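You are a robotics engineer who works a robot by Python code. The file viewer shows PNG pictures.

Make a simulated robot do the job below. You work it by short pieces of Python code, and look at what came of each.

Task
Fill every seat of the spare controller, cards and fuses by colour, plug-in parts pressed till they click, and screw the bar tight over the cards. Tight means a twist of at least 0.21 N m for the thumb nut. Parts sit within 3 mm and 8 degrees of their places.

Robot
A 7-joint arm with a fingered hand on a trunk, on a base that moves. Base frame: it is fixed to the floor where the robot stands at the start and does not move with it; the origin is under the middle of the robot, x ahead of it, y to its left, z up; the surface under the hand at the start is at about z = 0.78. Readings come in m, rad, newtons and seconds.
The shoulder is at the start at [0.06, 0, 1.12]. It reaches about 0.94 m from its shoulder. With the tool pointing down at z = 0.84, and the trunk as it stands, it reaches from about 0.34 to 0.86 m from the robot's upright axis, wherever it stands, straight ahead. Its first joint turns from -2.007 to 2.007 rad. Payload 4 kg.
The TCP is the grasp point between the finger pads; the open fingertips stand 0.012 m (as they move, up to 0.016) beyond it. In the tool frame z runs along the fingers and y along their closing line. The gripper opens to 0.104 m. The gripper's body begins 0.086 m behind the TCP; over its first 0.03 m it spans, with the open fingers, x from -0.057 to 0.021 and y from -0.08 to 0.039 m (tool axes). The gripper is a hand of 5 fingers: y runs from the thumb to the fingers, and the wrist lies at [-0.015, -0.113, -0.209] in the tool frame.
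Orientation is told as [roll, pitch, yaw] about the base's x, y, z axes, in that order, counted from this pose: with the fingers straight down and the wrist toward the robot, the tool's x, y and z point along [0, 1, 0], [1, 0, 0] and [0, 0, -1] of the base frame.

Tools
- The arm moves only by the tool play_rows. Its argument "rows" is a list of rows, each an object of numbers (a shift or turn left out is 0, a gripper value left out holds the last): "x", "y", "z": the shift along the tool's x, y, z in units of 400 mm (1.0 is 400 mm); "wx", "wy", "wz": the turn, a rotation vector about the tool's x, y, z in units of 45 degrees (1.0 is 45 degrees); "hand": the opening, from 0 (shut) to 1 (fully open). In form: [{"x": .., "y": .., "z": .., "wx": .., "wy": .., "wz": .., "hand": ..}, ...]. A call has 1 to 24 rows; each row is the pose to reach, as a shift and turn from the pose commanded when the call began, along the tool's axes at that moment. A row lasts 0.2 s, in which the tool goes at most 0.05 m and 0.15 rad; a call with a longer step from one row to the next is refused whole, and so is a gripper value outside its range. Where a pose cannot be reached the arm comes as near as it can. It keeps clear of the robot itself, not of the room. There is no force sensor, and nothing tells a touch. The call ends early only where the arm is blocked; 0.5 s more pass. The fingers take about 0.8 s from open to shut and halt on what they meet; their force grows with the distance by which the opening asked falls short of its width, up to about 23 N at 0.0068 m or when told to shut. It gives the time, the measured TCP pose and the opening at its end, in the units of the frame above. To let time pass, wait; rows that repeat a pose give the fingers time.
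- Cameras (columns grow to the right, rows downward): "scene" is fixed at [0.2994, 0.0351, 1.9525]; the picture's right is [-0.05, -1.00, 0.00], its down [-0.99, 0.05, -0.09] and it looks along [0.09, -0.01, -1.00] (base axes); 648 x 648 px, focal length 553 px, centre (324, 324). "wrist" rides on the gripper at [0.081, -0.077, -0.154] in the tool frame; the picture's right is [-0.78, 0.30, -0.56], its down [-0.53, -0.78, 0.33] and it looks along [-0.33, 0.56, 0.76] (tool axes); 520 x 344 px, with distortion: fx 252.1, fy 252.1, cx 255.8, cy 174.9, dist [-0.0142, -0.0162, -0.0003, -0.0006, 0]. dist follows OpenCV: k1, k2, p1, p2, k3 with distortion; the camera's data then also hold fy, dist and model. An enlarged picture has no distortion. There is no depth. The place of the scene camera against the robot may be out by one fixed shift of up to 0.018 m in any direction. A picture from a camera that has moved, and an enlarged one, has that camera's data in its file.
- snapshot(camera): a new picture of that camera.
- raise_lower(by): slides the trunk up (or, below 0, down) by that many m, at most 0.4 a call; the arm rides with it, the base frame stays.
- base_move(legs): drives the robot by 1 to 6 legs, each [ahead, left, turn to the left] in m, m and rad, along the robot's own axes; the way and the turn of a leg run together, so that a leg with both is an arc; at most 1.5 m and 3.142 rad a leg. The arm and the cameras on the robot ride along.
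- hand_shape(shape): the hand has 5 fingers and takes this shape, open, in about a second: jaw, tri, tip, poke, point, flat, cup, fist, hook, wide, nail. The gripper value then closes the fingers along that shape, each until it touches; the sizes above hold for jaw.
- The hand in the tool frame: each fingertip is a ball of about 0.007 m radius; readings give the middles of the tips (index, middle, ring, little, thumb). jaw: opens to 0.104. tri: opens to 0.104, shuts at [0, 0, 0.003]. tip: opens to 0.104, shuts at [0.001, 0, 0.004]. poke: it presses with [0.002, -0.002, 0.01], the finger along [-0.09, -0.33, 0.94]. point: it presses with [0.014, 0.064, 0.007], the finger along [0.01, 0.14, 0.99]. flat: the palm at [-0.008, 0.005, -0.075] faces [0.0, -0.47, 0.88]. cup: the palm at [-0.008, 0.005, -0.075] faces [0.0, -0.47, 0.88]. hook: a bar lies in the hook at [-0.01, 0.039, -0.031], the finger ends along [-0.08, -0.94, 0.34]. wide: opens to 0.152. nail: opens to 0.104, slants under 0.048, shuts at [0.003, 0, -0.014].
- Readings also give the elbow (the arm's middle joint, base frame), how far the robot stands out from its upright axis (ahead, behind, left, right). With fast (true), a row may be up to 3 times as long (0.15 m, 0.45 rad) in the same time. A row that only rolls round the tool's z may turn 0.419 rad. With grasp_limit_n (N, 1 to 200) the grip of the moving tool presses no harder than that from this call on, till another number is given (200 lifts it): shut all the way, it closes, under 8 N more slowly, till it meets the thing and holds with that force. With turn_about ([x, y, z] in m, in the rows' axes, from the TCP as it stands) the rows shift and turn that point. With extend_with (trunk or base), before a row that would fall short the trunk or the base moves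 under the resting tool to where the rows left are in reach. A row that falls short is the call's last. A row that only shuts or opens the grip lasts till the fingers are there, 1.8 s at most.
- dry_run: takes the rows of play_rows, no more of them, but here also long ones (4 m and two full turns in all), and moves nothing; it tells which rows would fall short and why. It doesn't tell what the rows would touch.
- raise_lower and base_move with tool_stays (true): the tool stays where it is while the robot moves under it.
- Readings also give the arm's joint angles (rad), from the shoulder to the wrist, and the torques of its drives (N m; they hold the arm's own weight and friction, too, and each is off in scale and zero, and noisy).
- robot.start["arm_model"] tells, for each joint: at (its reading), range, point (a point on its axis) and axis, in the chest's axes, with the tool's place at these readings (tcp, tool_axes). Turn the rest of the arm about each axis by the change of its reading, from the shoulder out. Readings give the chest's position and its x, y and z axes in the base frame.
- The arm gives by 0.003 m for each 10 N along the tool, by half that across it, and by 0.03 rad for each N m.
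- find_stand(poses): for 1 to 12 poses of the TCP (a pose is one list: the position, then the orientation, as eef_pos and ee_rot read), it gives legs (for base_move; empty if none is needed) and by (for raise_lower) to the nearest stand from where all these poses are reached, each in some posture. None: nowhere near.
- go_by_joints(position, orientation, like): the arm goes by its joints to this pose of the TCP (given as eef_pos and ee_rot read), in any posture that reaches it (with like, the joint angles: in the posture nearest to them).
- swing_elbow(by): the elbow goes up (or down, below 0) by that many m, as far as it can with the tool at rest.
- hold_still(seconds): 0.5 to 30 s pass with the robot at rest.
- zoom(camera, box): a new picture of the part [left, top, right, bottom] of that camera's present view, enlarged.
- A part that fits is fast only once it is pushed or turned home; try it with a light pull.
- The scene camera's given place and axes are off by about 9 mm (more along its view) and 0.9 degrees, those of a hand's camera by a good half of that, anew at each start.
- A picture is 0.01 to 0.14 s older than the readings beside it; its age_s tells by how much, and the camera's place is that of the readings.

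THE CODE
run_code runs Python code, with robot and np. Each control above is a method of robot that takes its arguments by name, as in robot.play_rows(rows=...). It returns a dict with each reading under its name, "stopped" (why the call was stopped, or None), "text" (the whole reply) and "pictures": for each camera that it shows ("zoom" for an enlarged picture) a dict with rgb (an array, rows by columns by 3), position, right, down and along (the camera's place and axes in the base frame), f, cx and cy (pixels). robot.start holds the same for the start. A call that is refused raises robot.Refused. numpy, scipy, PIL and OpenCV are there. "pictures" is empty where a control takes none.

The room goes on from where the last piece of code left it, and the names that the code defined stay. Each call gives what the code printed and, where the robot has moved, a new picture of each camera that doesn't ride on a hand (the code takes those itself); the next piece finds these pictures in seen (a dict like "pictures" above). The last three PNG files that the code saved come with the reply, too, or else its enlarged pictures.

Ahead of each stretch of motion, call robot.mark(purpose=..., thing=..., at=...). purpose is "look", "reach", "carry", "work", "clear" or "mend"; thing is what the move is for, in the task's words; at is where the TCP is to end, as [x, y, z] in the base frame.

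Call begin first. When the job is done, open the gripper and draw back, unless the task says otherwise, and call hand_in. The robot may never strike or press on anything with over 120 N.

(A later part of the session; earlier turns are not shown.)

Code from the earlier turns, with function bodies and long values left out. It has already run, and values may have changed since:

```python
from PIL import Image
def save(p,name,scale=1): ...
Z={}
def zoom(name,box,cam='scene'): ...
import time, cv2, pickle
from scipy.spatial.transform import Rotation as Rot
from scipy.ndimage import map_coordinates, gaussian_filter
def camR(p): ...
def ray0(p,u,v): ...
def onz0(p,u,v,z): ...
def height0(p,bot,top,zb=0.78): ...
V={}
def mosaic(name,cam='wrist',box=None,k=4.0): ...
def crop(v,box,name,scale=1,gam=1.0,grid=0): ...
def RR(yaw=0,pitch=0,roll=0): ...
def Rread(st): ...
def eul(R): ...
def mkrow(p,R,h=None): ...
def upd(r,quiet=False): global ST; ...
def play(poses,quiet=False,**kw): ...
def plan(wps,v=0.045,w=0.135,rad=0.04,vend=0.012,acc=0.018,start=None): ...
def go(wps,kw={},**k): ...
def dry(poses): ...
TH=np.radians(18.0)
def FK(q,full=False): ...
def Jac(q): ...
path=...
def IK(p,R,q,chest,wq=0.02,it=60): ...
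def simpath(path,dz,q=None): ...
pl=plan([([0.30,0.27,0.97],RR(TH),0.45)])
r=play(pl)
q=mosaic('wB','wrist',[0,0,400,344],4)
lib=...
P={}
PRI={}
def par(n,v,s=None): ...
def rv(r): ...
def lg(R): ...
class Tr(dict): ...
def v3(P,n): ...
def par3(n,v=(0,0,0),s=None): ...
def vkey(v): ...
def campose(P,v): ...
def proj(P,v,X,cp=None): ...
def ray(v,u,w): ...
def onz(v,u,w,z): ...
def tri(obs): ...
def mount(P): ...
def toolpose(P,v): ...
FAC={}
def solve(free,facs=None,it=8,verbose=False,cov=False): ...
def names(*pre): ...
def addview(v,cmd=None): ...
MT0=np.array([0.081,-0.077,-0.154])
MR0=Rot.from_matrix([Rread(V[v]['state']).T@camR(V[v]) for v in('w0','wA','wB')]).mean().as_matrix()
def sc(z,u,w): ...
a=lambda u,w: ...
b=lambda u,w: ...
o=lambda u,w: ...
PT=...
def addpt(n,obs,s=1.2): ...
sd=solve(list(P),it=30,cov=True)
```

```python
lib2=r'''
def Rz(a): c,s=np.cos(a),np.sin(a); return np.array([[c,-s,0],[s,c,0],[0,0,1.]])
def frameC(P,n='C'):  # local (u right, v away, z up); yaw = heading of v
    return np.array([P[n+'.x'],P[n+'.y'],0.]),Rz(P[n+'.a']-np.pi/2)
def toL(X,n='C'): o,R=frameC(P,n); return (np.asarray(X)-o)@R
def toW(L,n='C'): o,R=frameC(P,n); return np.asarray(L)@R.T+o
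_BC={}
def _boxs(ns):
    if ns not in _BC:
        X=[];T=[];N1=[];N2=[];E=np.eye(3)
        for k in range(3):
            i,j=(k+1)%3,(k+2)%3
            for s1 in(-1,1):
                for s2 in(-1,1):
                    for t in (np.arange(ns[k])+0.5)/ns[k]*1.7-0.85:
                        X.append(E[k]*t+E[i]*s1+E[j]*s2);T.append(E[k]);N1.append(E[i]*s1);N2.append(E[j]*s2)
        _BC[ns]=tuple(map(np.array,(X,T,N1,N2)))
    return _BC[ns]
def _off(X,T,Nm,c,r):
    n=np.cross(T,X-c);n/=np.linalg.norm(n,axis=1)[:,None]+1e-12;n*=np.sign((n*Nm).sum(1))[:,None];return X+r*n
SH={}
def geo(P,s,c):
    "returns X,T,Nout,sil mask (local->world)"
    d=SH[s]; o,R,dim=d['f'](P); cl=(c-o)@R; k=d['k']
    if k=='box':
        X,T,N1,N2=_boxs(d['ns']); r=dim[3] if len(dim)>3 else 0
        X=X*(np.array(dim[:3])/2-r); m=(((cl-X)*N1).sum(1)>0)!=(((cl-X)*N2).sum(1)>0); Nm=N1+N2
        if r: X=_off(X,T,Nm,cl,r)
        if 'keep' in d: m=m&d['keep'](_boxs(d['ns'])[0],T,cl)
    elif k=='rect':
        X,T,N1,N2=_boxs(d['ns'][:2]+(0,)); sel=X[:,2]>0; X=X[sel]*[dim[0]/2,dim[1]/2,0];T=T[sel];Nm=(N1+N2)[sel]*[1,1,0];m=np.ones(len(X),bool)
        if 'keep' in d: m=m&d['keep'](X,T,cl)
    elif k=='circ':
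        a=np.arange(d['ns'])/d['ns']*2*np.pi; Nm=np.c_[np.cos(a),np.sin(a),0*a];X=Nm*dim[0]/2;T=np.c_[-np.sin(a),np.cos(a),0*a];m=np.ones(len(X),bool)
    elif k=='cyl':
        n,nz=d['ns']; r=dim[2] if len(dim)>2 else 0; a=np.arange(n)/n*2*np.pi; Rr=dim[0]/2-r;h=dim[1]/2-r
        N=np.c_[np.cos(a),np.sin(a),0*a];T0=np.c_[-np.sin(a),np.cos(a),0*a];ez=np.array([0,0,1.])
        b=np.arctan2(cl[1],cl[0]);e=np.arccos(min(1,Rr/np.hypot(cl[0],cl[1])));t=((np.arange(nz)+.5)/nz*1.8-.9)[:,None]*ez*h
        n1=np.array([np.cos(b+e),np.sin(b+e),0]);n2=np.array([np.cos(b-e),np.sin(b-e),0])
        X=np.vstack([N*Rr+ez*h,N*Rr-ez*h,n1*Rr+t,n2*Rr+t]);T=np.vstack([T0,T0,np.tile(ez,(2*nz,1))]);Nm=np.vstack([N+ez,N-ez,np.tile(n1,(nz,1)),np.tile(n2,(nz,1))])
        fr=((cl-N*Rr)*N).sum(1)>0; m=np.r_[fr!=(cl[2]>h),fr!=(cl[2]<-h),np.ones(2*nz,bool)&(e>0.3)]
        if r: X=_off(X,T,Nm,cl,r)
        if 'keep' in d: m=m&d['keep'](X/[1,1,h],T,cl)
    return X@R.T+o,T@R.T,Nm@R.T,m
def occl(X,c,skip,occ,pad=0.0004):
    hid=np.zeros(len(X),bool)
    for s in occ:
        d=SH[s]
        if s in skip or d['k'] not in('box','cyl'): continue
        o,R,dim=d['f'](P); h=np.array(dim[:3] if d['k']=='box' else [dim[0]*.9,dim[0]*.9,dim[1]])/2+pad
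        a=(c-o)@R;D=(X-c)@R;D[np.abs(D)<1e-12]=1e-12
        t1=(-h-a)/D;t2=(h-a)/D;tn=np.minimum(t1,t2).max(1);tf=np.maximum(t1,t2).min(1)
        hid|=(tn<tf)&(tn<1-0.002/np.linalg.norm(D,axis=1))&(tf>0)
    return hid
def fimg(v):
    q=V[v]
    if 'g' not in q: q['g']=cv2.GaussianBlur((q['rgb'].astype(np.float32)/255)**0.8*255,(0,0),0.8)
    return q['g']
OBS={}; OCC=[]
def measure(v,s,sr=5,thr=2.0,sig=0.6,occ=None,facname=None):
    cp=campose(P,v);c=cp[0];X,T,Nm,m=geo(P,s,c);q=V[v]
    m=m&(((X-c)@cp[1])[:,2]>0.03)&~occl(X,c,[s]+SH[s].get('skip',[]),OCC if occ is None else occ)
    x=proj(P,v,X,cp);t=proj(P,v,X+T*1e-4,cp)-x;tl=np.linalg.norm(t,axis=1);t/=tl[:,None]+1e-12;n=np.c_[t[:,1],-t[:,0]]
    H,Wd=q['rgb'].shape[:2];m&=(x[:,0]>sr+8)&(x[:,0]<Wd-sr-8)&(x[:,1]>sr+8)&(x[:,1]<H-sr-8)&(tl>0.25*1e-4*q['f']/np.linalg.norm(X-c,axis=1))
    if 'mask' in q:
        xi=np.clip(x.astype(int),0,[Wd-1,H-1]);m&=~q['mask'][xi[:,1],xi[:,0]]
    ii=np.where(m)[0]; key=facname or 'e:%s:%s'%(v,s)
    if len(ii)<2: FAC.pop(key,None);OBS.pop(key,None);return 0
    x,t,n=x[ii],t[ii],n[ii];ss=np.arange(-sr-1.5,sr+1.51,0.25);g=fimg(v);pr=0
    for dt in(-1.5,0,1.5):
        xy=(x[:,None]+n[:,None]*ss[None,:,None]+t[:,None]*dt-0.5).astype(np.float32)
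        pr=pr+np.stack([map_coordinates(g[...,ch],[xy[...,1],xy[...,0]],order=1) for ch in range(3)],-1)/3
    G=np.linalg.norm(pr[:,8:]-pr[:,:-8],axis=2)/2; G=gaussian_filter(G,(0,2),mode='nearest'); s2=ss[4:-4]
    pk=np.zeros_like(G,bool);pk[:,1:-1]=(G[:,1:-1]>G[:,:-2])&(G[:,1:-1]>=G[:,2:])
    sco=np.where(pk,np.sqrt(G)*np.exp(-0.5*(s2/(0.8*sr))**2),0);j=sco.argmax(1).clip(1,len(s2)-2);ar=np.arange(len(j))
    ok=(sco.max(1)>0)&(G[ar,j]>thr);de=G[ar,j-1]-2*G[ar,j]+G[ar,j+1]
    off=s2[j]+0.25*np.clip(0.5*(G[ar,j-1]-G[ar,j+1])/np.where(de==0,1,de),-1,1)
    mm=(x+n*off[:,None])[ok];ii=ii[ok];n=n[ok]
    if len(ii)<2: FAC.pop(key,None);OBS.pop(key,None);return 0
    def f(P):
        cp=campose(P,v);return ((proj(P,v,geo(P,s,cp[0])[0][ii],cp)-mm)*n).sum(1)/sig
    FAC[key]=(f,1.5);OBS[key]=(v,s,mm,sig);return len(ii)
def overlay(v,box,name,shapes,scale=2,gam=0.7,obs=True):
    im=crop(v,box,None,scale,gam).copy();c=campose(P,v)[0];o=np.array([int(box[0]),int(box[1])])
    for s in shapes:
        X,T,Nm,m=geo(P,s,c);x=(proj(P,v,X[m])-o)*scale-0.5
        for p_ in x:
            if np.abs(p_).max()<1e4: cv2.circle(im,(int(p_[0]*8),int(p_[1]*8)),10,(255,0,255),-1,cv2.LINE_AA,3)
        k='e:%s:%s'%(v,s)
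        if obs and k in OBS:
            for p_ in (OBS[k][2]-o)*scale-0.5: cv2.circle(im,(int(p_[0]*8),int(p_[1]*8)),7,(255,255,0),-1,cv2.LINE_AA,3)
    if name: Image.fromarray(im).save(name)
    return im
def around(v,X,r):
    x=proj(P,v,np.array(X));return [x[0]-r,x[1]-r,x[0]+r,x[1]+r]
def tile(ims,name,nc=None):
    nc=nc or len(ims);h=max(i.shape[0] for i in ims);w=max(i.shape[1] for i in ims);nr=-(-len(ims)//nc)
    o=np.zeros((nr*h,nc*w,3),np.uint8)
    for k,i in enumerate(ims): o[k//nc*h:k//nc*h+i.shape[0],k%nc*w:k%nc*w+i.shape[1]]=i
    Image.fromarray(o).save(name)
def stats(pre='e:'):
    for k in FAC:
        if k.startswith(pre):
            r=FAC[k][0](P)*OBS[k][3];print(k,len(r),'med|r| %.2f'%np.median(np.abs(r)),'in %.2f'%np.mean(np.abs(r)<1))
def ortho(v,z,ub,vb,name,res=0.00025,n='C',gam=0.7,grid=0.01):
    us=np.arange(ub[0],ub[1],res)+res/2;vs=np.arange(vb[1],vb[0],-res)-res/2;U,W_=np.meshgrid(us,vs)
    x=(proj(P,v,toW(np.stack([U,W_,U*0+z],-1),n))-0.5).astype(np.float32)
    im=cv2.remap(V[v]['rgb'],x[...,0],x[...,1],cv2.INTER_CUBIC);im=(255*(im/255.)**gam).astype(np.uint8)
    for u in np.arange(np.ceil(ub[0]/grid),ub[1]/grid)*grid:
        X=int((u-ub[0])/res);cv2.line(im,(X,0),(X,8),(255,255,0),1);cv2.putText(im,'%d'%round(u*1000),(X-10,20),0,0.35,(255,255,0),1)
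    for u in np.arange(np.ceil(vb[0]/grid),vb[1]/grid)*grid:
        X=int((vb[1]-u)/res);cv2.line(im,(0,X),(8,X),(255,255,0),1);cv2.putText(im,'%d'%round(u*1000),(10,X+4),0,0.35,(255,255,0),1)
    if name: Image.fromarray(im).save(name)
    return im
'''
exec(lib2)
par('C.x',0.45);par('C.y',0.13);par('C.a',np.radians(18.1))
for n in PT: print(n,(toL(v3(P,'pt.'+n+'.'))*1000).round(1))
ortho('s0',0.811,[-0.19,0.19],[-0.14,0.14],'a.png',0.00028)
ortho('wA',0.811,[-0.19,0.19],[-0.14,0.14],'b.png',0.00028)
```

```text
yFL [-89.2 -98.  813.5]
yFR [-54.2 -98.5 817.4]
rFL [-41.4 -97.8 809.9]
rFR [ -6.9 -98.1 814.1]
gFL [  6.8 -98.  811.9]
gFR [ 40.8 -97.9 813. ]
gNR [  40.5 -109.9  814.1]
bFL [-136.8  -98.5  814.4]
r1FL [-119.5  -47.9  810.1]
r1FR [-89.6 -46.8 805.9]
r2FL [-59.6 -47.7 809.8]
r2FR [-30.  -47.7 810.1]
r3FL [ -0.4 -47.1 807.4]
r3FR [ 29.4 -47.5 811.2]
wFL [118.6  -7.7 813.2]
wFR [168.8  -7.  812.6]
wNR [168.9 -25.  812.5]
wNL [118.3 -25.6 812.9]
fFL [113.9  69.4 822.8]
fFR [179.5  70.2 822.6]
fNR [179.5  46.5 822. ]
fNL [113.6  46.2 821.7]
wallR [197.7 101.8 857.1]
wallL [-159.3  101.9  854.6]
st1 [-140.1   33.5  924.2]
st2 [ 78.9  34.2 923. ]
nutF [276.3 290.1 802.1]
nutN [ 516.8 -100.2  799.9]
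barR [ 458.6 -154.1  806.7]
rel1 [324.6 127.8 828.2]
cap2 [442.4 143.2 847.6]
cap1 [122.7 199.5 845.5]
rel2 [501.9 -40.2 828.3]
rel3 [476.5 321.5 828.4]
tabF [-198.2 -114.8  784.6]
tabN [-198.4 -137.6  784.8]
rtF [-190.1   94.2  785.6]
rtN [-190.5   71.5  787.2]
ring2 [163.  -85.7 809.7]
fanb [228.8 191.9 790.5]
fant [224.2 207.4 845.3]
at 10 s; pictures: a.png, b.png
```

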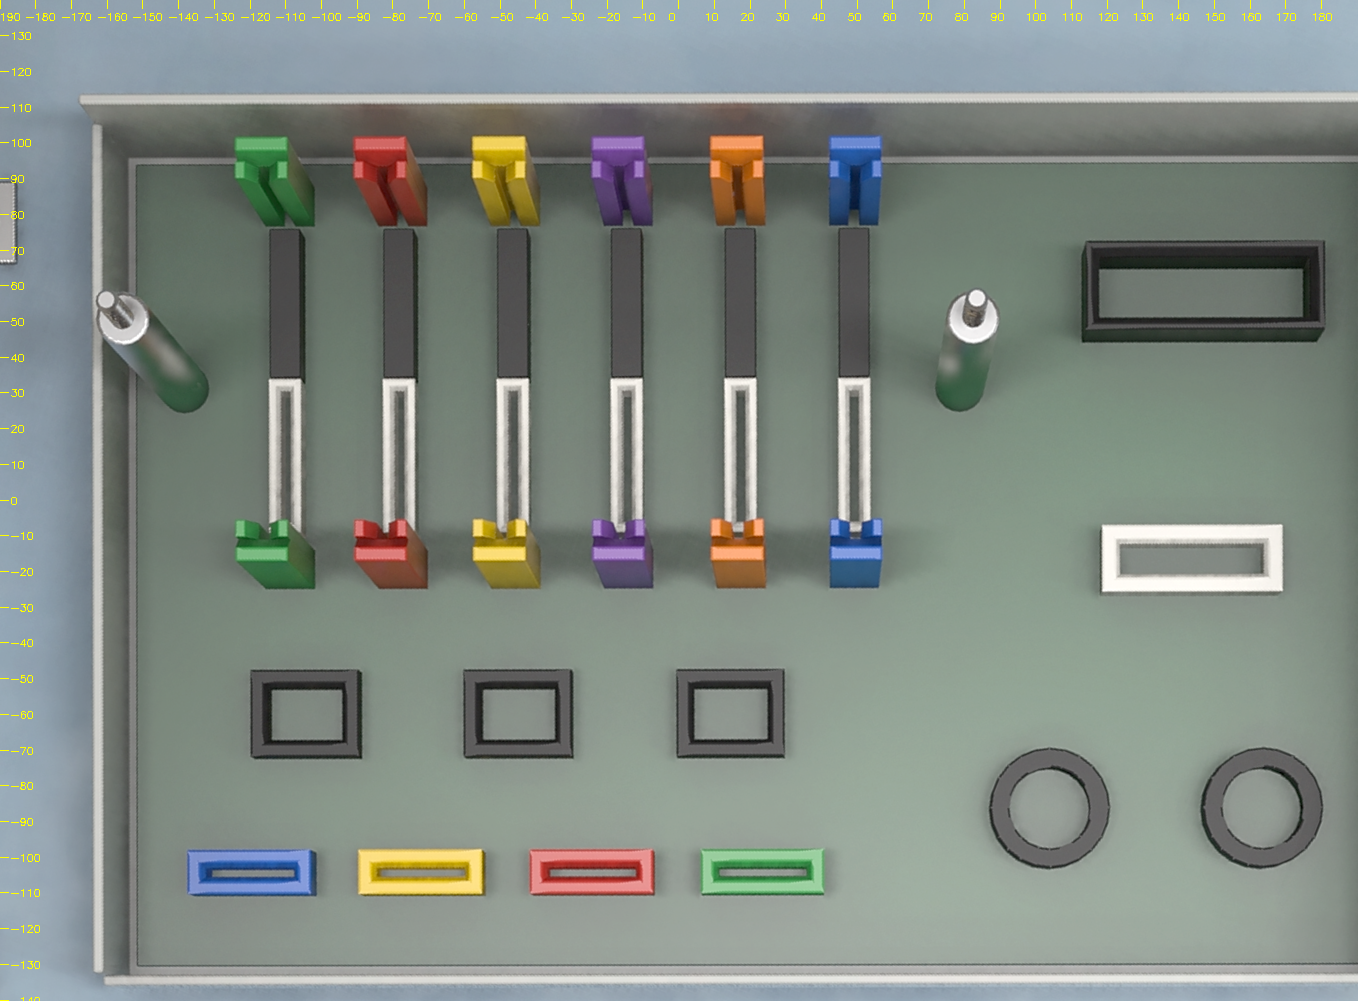

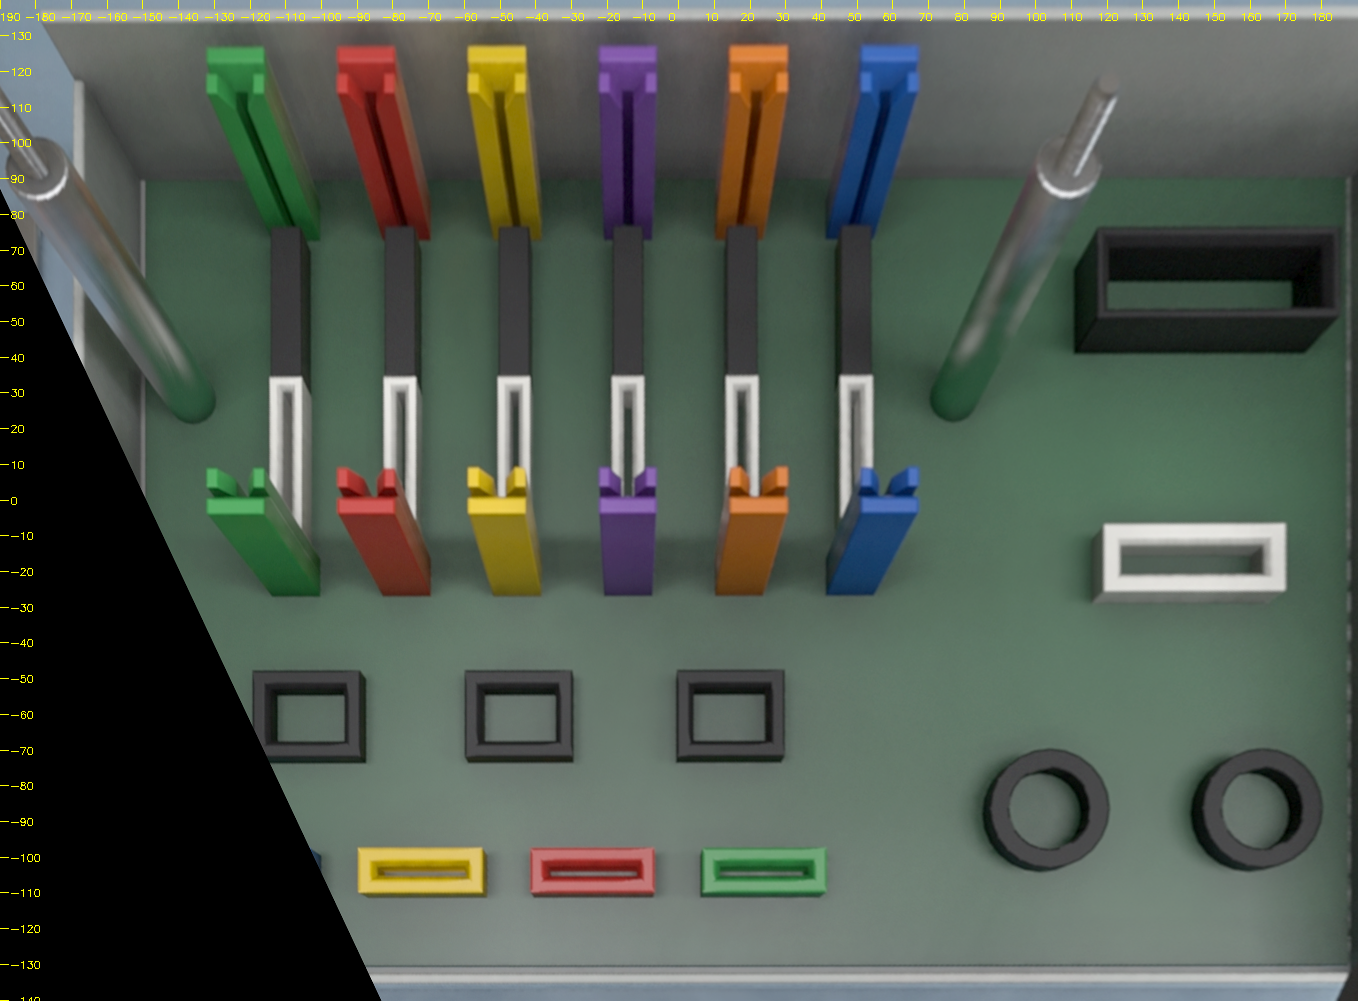

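```python
def handmask(v):
    q=V[v];k=q['f']/252.1;H,Wd=q['rgb'].shape[:2];m=np.zeros((H,Wd),np.uint8)
    cv=lambda x:(np.array(x,float)-[255.8,174.9])*k+[q['cx'],q['cy']]
    cv2.fillPoly(m,[cv([(320,135),(345,124),(540,124),(540,360),(380,360),(360,283),(300,315),(260,297),(260,265),(288,213),(303,198),(318,185)]).astype(np.int32)],1)
    mt,mR=mount(P);tp=(np.array(q['state']['fingertips'])-mt)@mR;tp=tp[:,:2]/tp[:,2:]*252.1+[255.8,174.9]
    def hull(cs):
        a=np.linspace(0,6.28,16);pts=np.vstack([cv(np.c_[c[0]+r*np.cos(a),c[1]+r*np.sin(a)]) for c,r in cs]);cv2.fillConvexPoly(m,cv2.convexHull(pts.astype(np.int32)),1)
    hull([(tp[0],13),((286,153),16),((335,142),16),(tp[1],13),((320,175),10)]);hull([(tp[4],16),((tp[4]+[6,8]),20),((280,285),24)])
    q['mask']=m>0
for v in('wA','wB','w0'): handmask(v)
def cbox(name,fn,ns=(6,4,2),**kw):
    def f(P):
        u,v,z0,z1,lu,lv=fn(P);o,R=frameC(P);return o+R@[u,v,(z0+z1)/2],R,(lu,lv,z1-z0)
    SH[name]=dict(k='box',f=f,ns=ns,**kw)
def ccyl(name,fn,ns=(24,4),**kw):
    def f(P):
        u,v,z0,z1,D=fn(P);o,R=frameC(P);return o+R@[u,v,(z0+z1)/2],R,(D,z1-z0)
    SH[name]=dict(k='cyl',f=f,ns=ns,**kw)
def mm(pre,s=3,**kw):
    for k,v in kw.items(): par(pre+k,v/1000,s/1000)
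mm('c.',zb=804,fu=-119.7,fd=47.8,fv=-104.1,fz=812.3,fl=34.5,fw=12,ru=-104.5,rd=59.5,rv=-59.5,rz=810,rl=29.8,rw=24,
   cu=104,cd=59.4,cv=-86,cz=810,cD=33.3,wu=143.6,wv=-16.3,wz=812.7,wl=50.5,ww=18.3,nu=146.7,nv=58.1,nz=822.5,nl=66,nw=23.6,
   su=-109.7,sd=31.8,sv=34,sl=42,sw=8.6,sz=811,gL=56,gw=14,gz=857,gt=4.5,pu0=-139.5,pu1=79,pv=34,pD=13.5,pz=902,tz=923.5,tD=5.3,
   bu0=-159.3,bu1=197.7,bv=101,bz=856,bt=2.5)
CS=[]
for i in range(4): cbox('fs%d'%i,lambda P,i=i:(P['c.fu']+i*P['c.fd'],P['c.fv'],P['c.zb'],P['c.fz'],P['c.fl'],P['c.fw']),(8,4,2));CS.append('fs%d'%i)
for i in range(3): cbox('rs%d'%i,lambda P,i=i:(P['c.ru']+i*P['c.rd'],P['c.rv'],P['c.zb'],P['c.rz'],P['c.rl'],P['c.rw']),(7,6,1));CS.append('rs%d'%i)
for i in range(2): ccyl('cs%d'%i,lambda P,i=i:(P['c.cu']+i*P['c.cd'],P['c.cv'],P['c.zb'],P['c.cz'],P['c.cD']),(30,1));CS.append('cs%d'%i)
cbox('ws',lambda P:(P['c.wu'],P['c.wv'],P['c.zb'],P['c.wz'],P['c.wl'],P['c.ww']),(10,5,2));cbox('ns',lambda P:(P['c.nu'],P['c.nv'],P['c.zb'],P['c.nz'],P['c.nl'],P['c.nw']),(10,5,3));CS+=['ws','ns']
for i in range(6):
    U=lambda P,i=i:P['c.su']+i*P['c.sd']
    cbox('sb%d'%i,lambda P,U=U:(U(P),P['c.sv'],P['c.zb'],P['c.sz'],P['c.sw'],2*P['c.sl']),(2,12,1))
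    cbox('gn%d'%i,lambda P,U=U:(U(P),P['c.sv']-P['c.gL']+P['c.gt']/2,P['c.zb'],P['c.gz'],P['c.gw'],P['c.gt']),(4,1,7),keep=lambda X,T,c:(X[:,1]<0.99)&(X[:,2]<0.99),skip=['on%d'%i])
    cbox('gf%d'%i,lambda P,U=U:(U(P),P['c.sv']+P['c.gL']-P['c.gt']/2,P['c.zb'],P['c.gz'],P['c.gw'],P['c.gt']),(4,1,7),keep=lambda X,T,c:(X[:,1]>-0.99)&(X[:,2]>-0.99),skip=['of%d'%i])
    cbox('on%d'%i,lambda P,U=U:(U(P),P['c.sv']-P['c.gL']+0.006,P['c.zb'],P['c.gz'],P['c.gw'],0.012))
    cbox('of%d'%i,lambda P,U=U:(U(P),P['c.sv']+P['c.gL']-0.006,P['c.zb'],P['c.gz'],P['c.gw'],0.012))
    CS+=['sb%d'%i,'gn%d'%i,'gf%d'%i]
for i in range(2):
    ccyl('post%d'%i,lambda P,i=i:(P['c.pu%d'%i],P['c.pv'],P['c.zb'],P['c.pz'],P['c.pD']),(16,12));ccyl('stud%d'%i,lambda P,i=i:(P['c.pu%d'%i],P['c.pv'],P['c.pz'],P['c.tz'],P['c.tD']),(12,4),skip=['post%d'%i],keep=lambda X,T,c:X[:,2]>-0.99);CS+=['post%d'%i,'stud%d'%i]
cbox('bw',lambda P:((P['c.bu0']+P['c.bu1'])/2,P['c.bv'],0.79,P['c.bz'],P['c.bu1']-P['c.bu0'],P['c.bt']),(30,1,10),keep=lambda X,T,c:X[:,2]>0.55);CS.append('bw')
cbox('lw',lambda P:(-0.157,-0.016,0.78,0.841,0.003,0.232));cbox('rw',lambda P:(0.195,-0.016,0.78,0.841,0.003,0.232))
OCC[:]=[s for s in SH if not s.startswith(('gn','gf'))]
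PRI['c.su']=(P['c.su'],1e-5);PRI['c.sv']=(P['c.sv'],1e-5)
t0=time.time()
for sr in(6,4,3):
    for v in('s0','w0','wA','wB'):
        for s in CS: measure(v,s,sr)
    sd=solve(list(P),it=4,cov=True);print(time.time()-t0)
def show(*pre): print({n:round(P[n]*1000,2) for n in names(*pre)})
show('c.','C.','S.','M.')
overlay('wA',[0,100,1100,1150],'a.png',CS,1.2);overlay('s0',[850,900,2150,2000],'b.png',CS,1)
```

```text
3.779714345932007
5.238627195358276
7.006723165512085
{'M.t0': np.float64(-0.91), 'M.t1': np.float64(0.82), 'M.t2': np.float64(-2.12), 'M.r0': np.float64(-2.66), 'M.r1': np.float64(-0.67), 'M.r2': np.float64(-1.18), 'S.t0': np.float64(3.6), 'S.t1': np.float64(8.66), 'S.t2': np.float64(-16.45), 'S.r0': np.float64(-10.77), 'S.r1': np.float64(7.73), 'S.r2': np.float64(2.72), 'C.x': np.float64(448.91), 'C.y': np.float64(130.39), 'C.a': np.float64(317.83), 'c.zb': np.float64(801.49), 'c.fu': np.float64(-119.36), 'c.fd': np.float64(47.54), 'c.fv': np.float64(-104.51), 'c.fz': np.float64(815.74), 'c.fl': np.float64(33.96), 'c.fw': np.float64(11.62), 'c.ru': np.float64(-104.75), 'c.rd': np.float64(59.75), 'c.rv': np.float64(-59.35), 'c.rz': np.float64(809.96), 'c.rl': np.float64(30.46), 'c.rw': np.float64(24.41), 'c.cu': np.float64(104.4), 'c.cd': np.float64(59.81), 'c.cv': np.float64(-86.24), 'c.cz': np.float64(809.87), 'c.cD': np.float64(33.67), 'c.wu': np.float64(144.21), 'c.wv': np.float64(-16.42), 'c.wz': np.float64(812.72), 'c.wl': np.float64(50.22), 'c.ww': np.float64(17.89), 'c.nu': np.float64(147.28), 'c.nv': np.float64(58.05), 'c.nz': np.float64(821.58), 'c.nl': np.float64(66.45), 'c.nw': np.float64(24.45), 'c.su': np.float64(-109.7), 'c.sd': np.float64(31.86), 'c.sv': np.float64(34.0), 'c.sl': np.float64(41.8), 'c.sw': np.float64(8.82), 'c.sz': np.float64(813.01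), 'c.gL': np.float64(57.56), 'c.gw': np.float64(13.72), 'c.gz': np.float64(853.39), 'c.gt': np.float64(4.53), 'c.pu0': np.float64(-139.52), 'c.pu1': np.float64(79.37), 'c.pv': np.float64(33.06), 'c.pD': np.float64(13.78), 'c.pz': np.float64(901.59), 'c.tz': np.float64(925.08), 'c.tD': np.float64(5.76), 'c.bu0': np.float64(-159.02), 'c.bu1': np.float64(198.56), 'c.bv': np.float64(101.27), 'c.bz': np.float64(856.38), 'c.bt': np.float64(2.42)}
at 10 s; pictures: a.png, b.png
```

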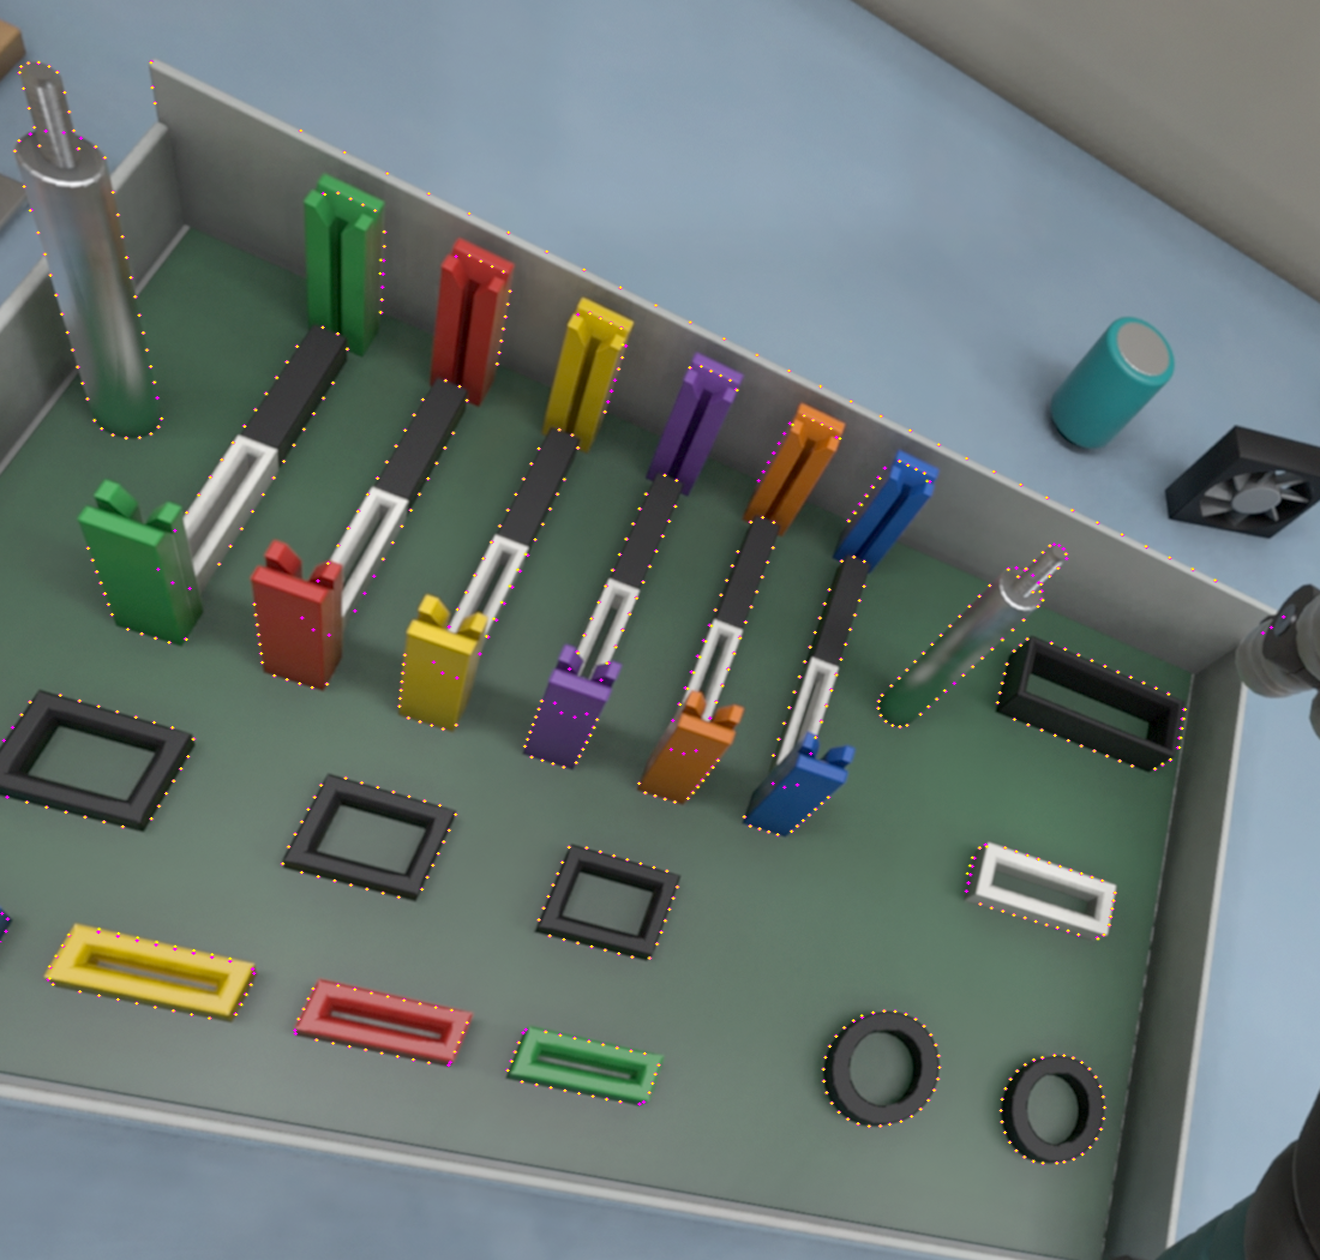

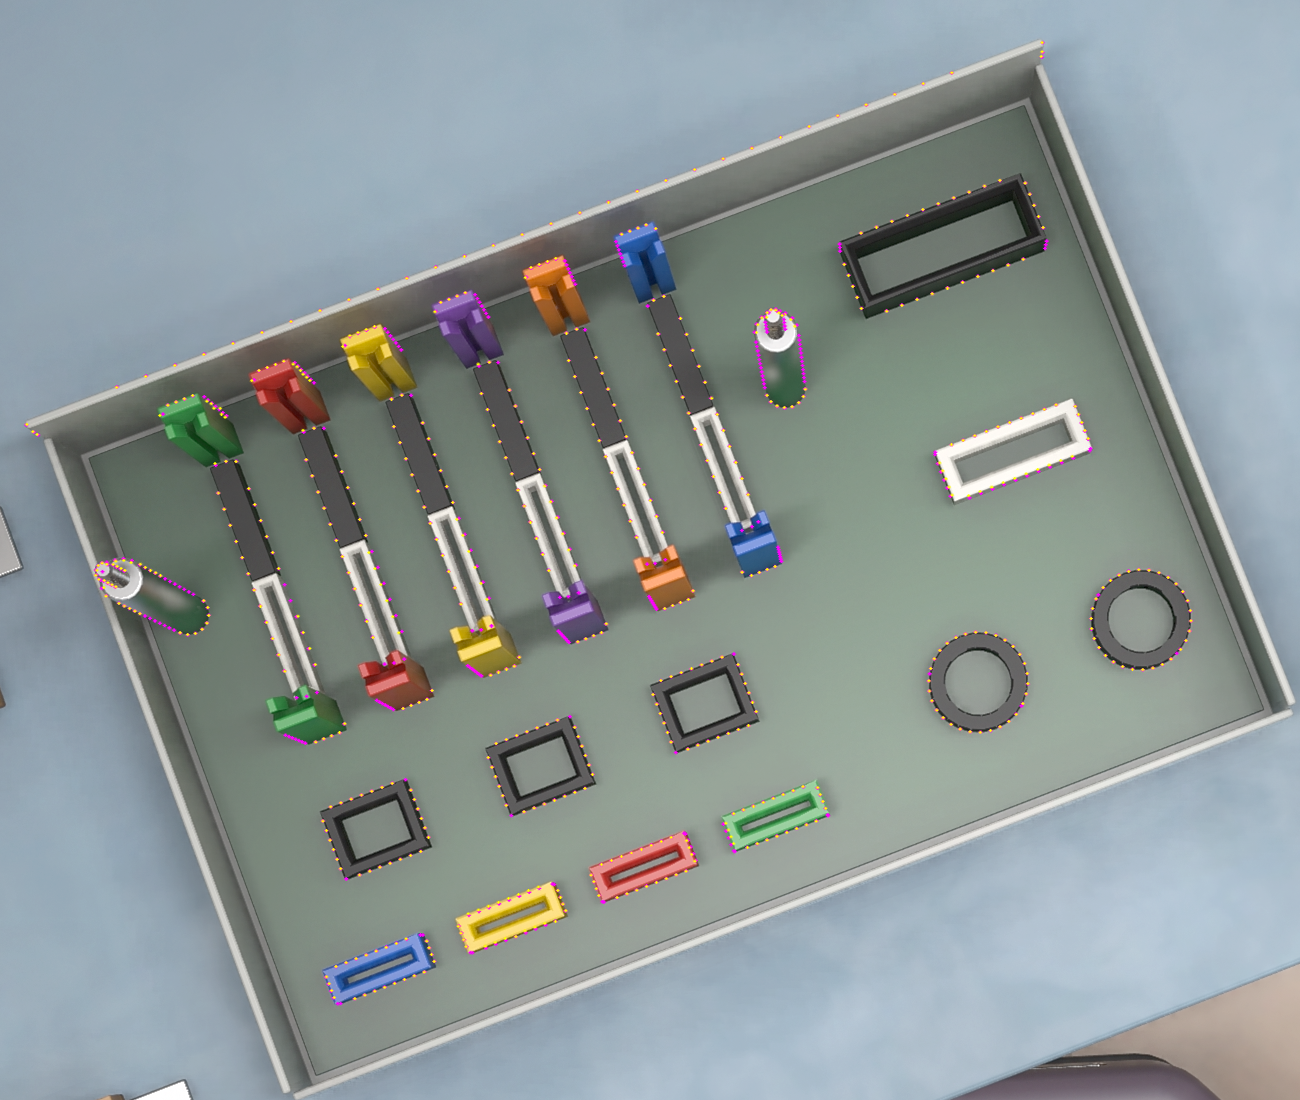

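```python
def show(*pre): print(' '.join('%s=%.2f'%(n,P[n]*1000) for n in names(*pre)))
for n,v in(('c.sd',.032),('c.rd',.06),('c.cd',.06)): PRI[n]=(v,0.00002)
sd=solve(list(P),it=4)
P['c.gz']=0.858;P['c.gL']=0.0575;P['c.fd']=0.048;P['c.fz']=P['c.zb']+0.011;P['c.fu']=-0.1203;P['c.fl']=0.0345;P['c.fw']=0.012
for sr in(5,4,3,3):
    for v in('s0','w0','wA','wB'):
        for s in CS: measure(v,s,sr)
    sd=solve(list(P),it=4,cov=True)
show('c.','C.','S.','M.')
for v in('w0','wA','wB'): print(v,FAC['pose:'+v][0](P))
for n in ['nutF','nutN','barR','rel1','rel2','rel3','cap1','cap2','tabF','rtF','fanb','fant']: print(n,v3(P,'pt.'+n+'.'))
overlay('wA',[0,100,1100,1150],'a.png',CS,1.2);overlay('wB',[650,450,1550,1376],'b.png',CS,1.2)
for n,pt,pb in[('red',(470,229),(347,734)),('blue',(348,277),(197,662))]:
    print(n,tri([sc('f1',*pt),b(*pb)]))
print('strip',tri([sc('f1',530,169),b(425,734)]),tri([sc('f1',554,240),b(383,808)]))
tile([crop('wB',[0,680,680,1150],None,1.5,0.8,50),crop('s0',[330,1950,1100,2330],None,1.5,0.8,50)],'c.png',1)
```

```text
M.t0=-0.68 M.t1=2.54 M.t2=-2.65 M.r0=-3.40 M.r1=-0.93 M.r2=-1.11 S.t0=5.95 S.t1=9.12 S.t2=-12.50 S.r0=-11.02 S.r1=8.00 S.r2=2.68 C.x=450.76 C.y=131.06 C.a=317.79 c.zb=800.60 c.fu=-120.70 c.fd=48.33 c.fv=-104.23 c.fz=814.71 c.fl=33.17 c.fw=11.69 c.ru=-104.77 c.rd=60.00 c.rv=-58.89 c.rz=809.20 c.rl=30.58 c.rw=24.49 c.cu=105.26 c.cd=60.01 c.cv=-85.87 c.cz=809.00 c.cD=33.80 c.wu=145.25 c.wv=-15.78 c.wz=811.79 c.wl=50.39 c.ww=18.00 c.nu=148.30 c.nv=59.03 c.nz=820.53 c.nl=66.71 c.nw=24.65 c.su=-109.70 c.sd=31.99 c.sv=34.00 c.sl=42.72 c.sw=8.85 c.sz=812.41 c.gL=56.93 c.gw=13.88 c.gz=860.43 c.gt=4.50 c.pu0=-139.71 c.pu1=80.17 c.pv=33.92 c.pD=13.85 c.pz=901.01 c.tz=924.69 c.tD=5.80 c.bu0=-159.22 c.bu1=199.67 c.bv=102.35 c.bz=855.95 c.bt=2.46
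w0 [-0.1116  0.0586 -0.7441  0.1202  0.2831 -0.1013]
wA [ 0.4076 -1.0818  0.7263 -0.0029 -0.2319  0.0113]
wB [-0.3373  0.9598  0.1801 -0.0416 -0.1692  0.1298]
nutF [ 0.8154 -0.0428  0.8007]
nutN [ 0.5182 -0.3954  0.7968]
barR [ 0.4483 -0.3564  0.8039]
rel1 [ 0.6756 -0.1396  0.8266]
rel2 [ 0.5703 -0.3617  0.8269]
rel3 [ 0.9077 -0.2242  0.8276]
cap1 [0.6805 0.0758 0.845 ]
cap2 [ 0.727  -0.2474  0.8464]
tabF [0.2802 0.2833 0.7871]
rtF [0.482  0.341  0.7864]
fanb [ 0.7066 -0.0281  0.7889]
fant [ 0.7201 -0.0188  0.8437]
red [0.255  0.3247 0.8215]
blue [0.2396 0.3733 0.8195]
strip [0.2763 0.3051 0.8032] [0.2485 0.296  0.8062]
at 10 s; pictures: a.png, b.png, c.png
```

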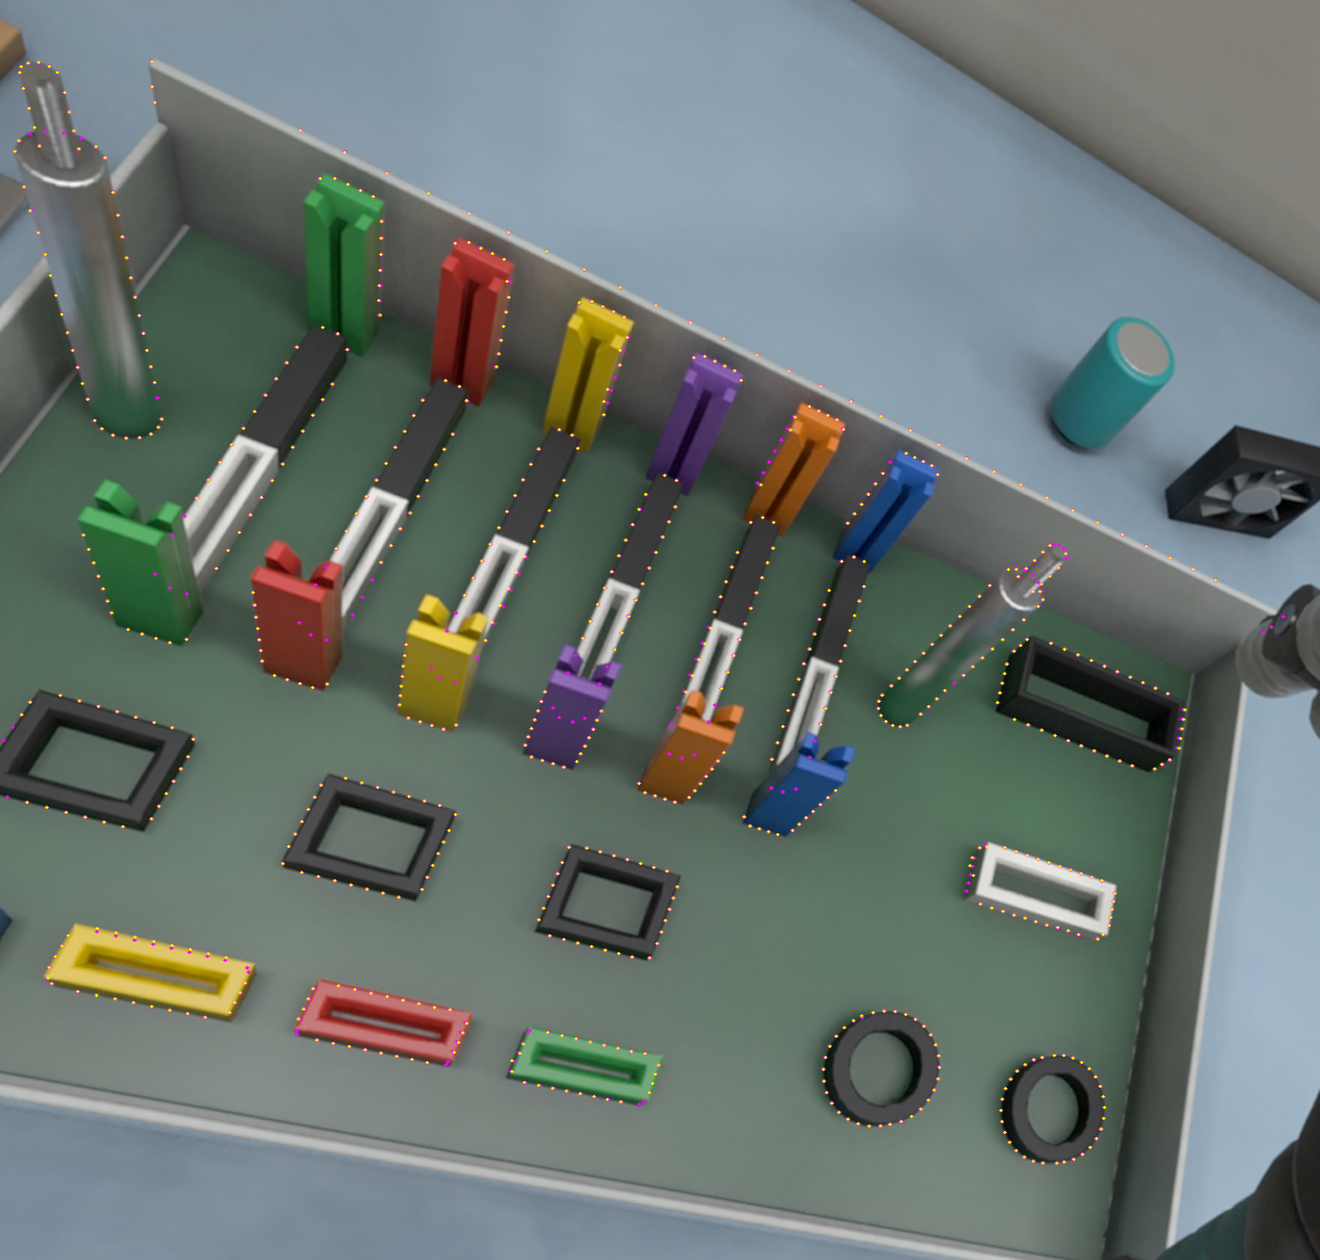

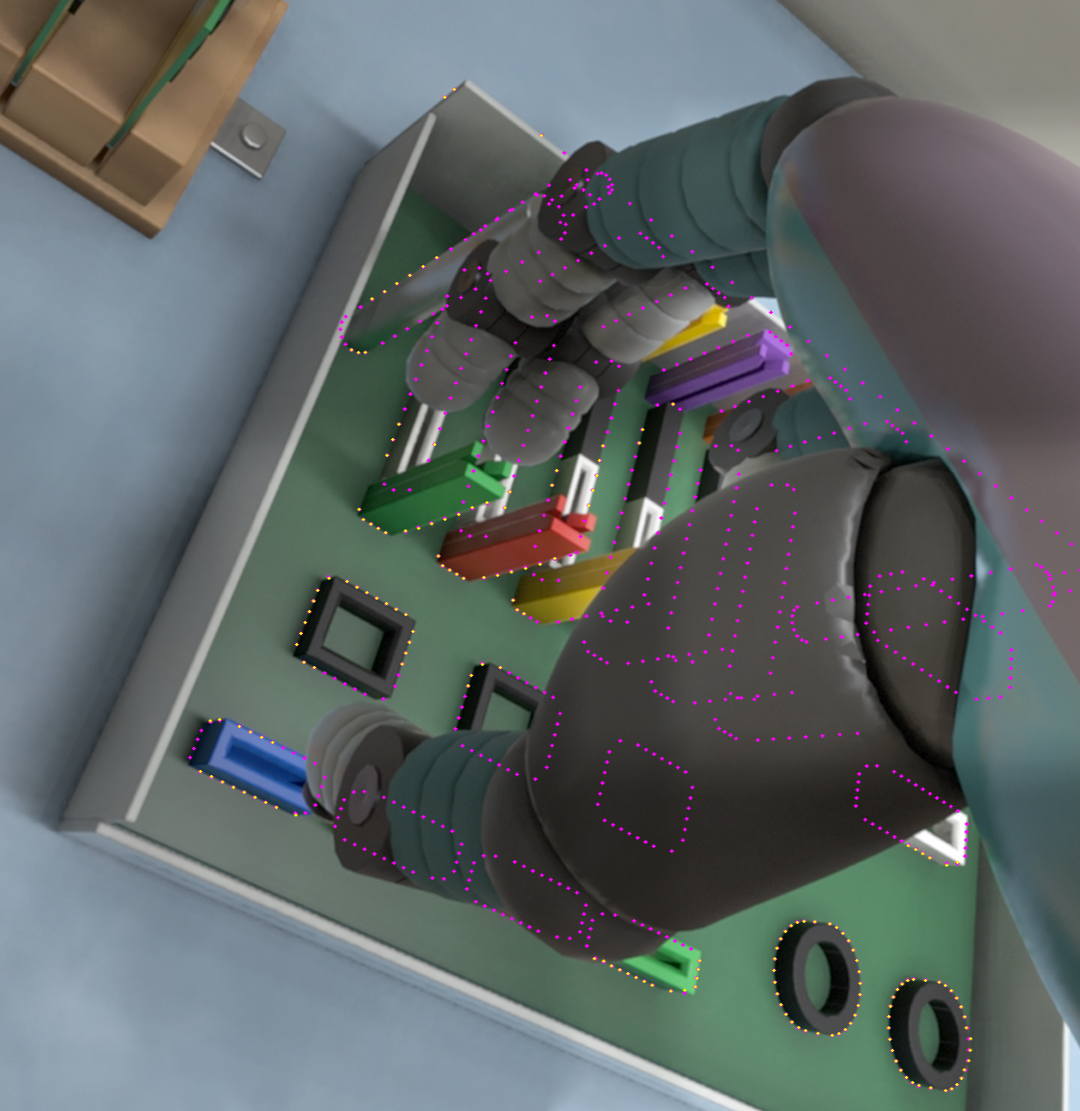

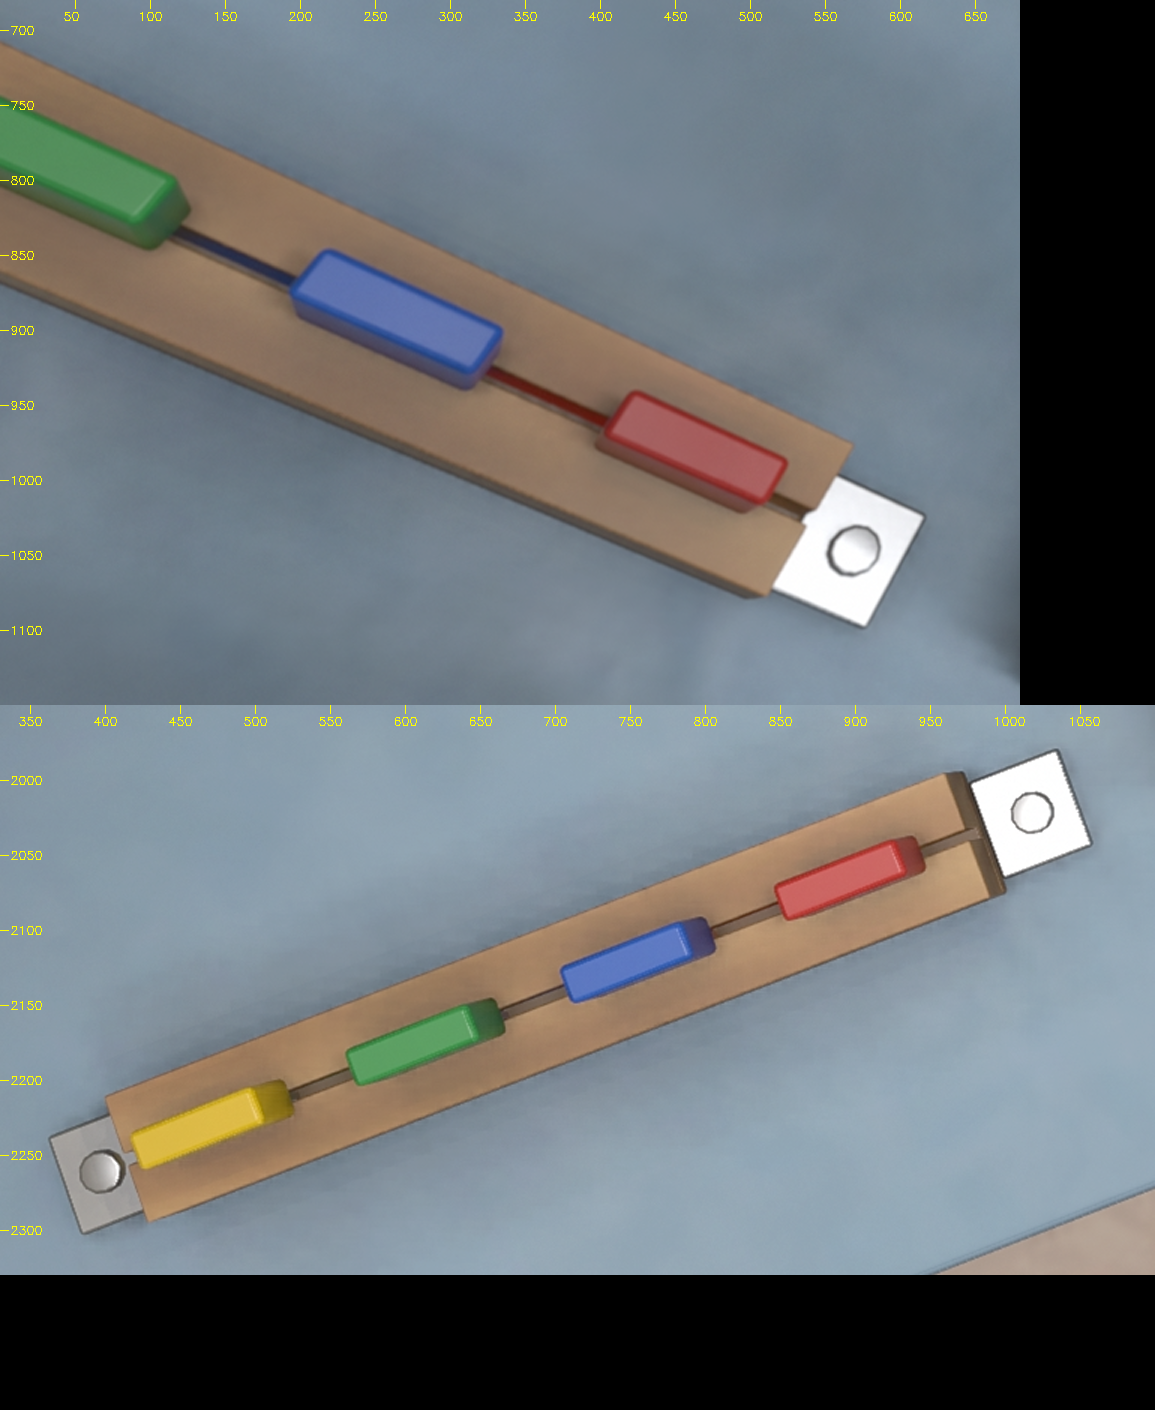

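```python
tile([overlay('wA',[20,850,420,1010],None,CS,3),overlay('s0',[1160,1740,1560,1920],None,CS,3),overlay('wB',[780,1020,960,1150],None,CS,4)],'a.png',1)
def tipcirc(v,scale=3,r=170):
    q=V[v];mt,mR=mount(P);ims=[]
    for i in(0,4):
        tp=(np.array(q['state']['fingertips'])-mt)@mR;x=tp[:,:2]/tp[:,2:]*q['f']+[q['cx'],q['cy']]
        o=(x[i]-r*q['f']/1008/1.6).astype(int);w=int(2*r*q['f']/1008/1.6);im=crop(v,[o[0],o[1],o[0]+w,o[1]+w],None,scale*1008/q['f'],0.7).copy()
        for j in(0,1,4):
            d=tp[j]/np.linalg.norm(tp[j]);e1=np.cross(d,[0,1,0]);e1/=np.linalg.norm(e1);e2=np.cross(d,e1)
            for a_ in np.linspace(0,6.28,40):
                X=tp[j]+0.007*(e1*np.cos(a_)+e2*np.sin(a_));y=(X[:2]/X[2]*q['f']+[q['cx'],q['cy']]-o)*scale*1008/q['f']
                cv2.circle(im,(int(y[0]),int(y[1])),1,(255,0,255),-1)
        ims.append(im)
    return ims
tile(tipcirc('wA',2)+tipcirc('wB',2)+tipcirc('w0',2),'b.png',2)
```

```text
at 10 s; pictures: a.png, b.png
```

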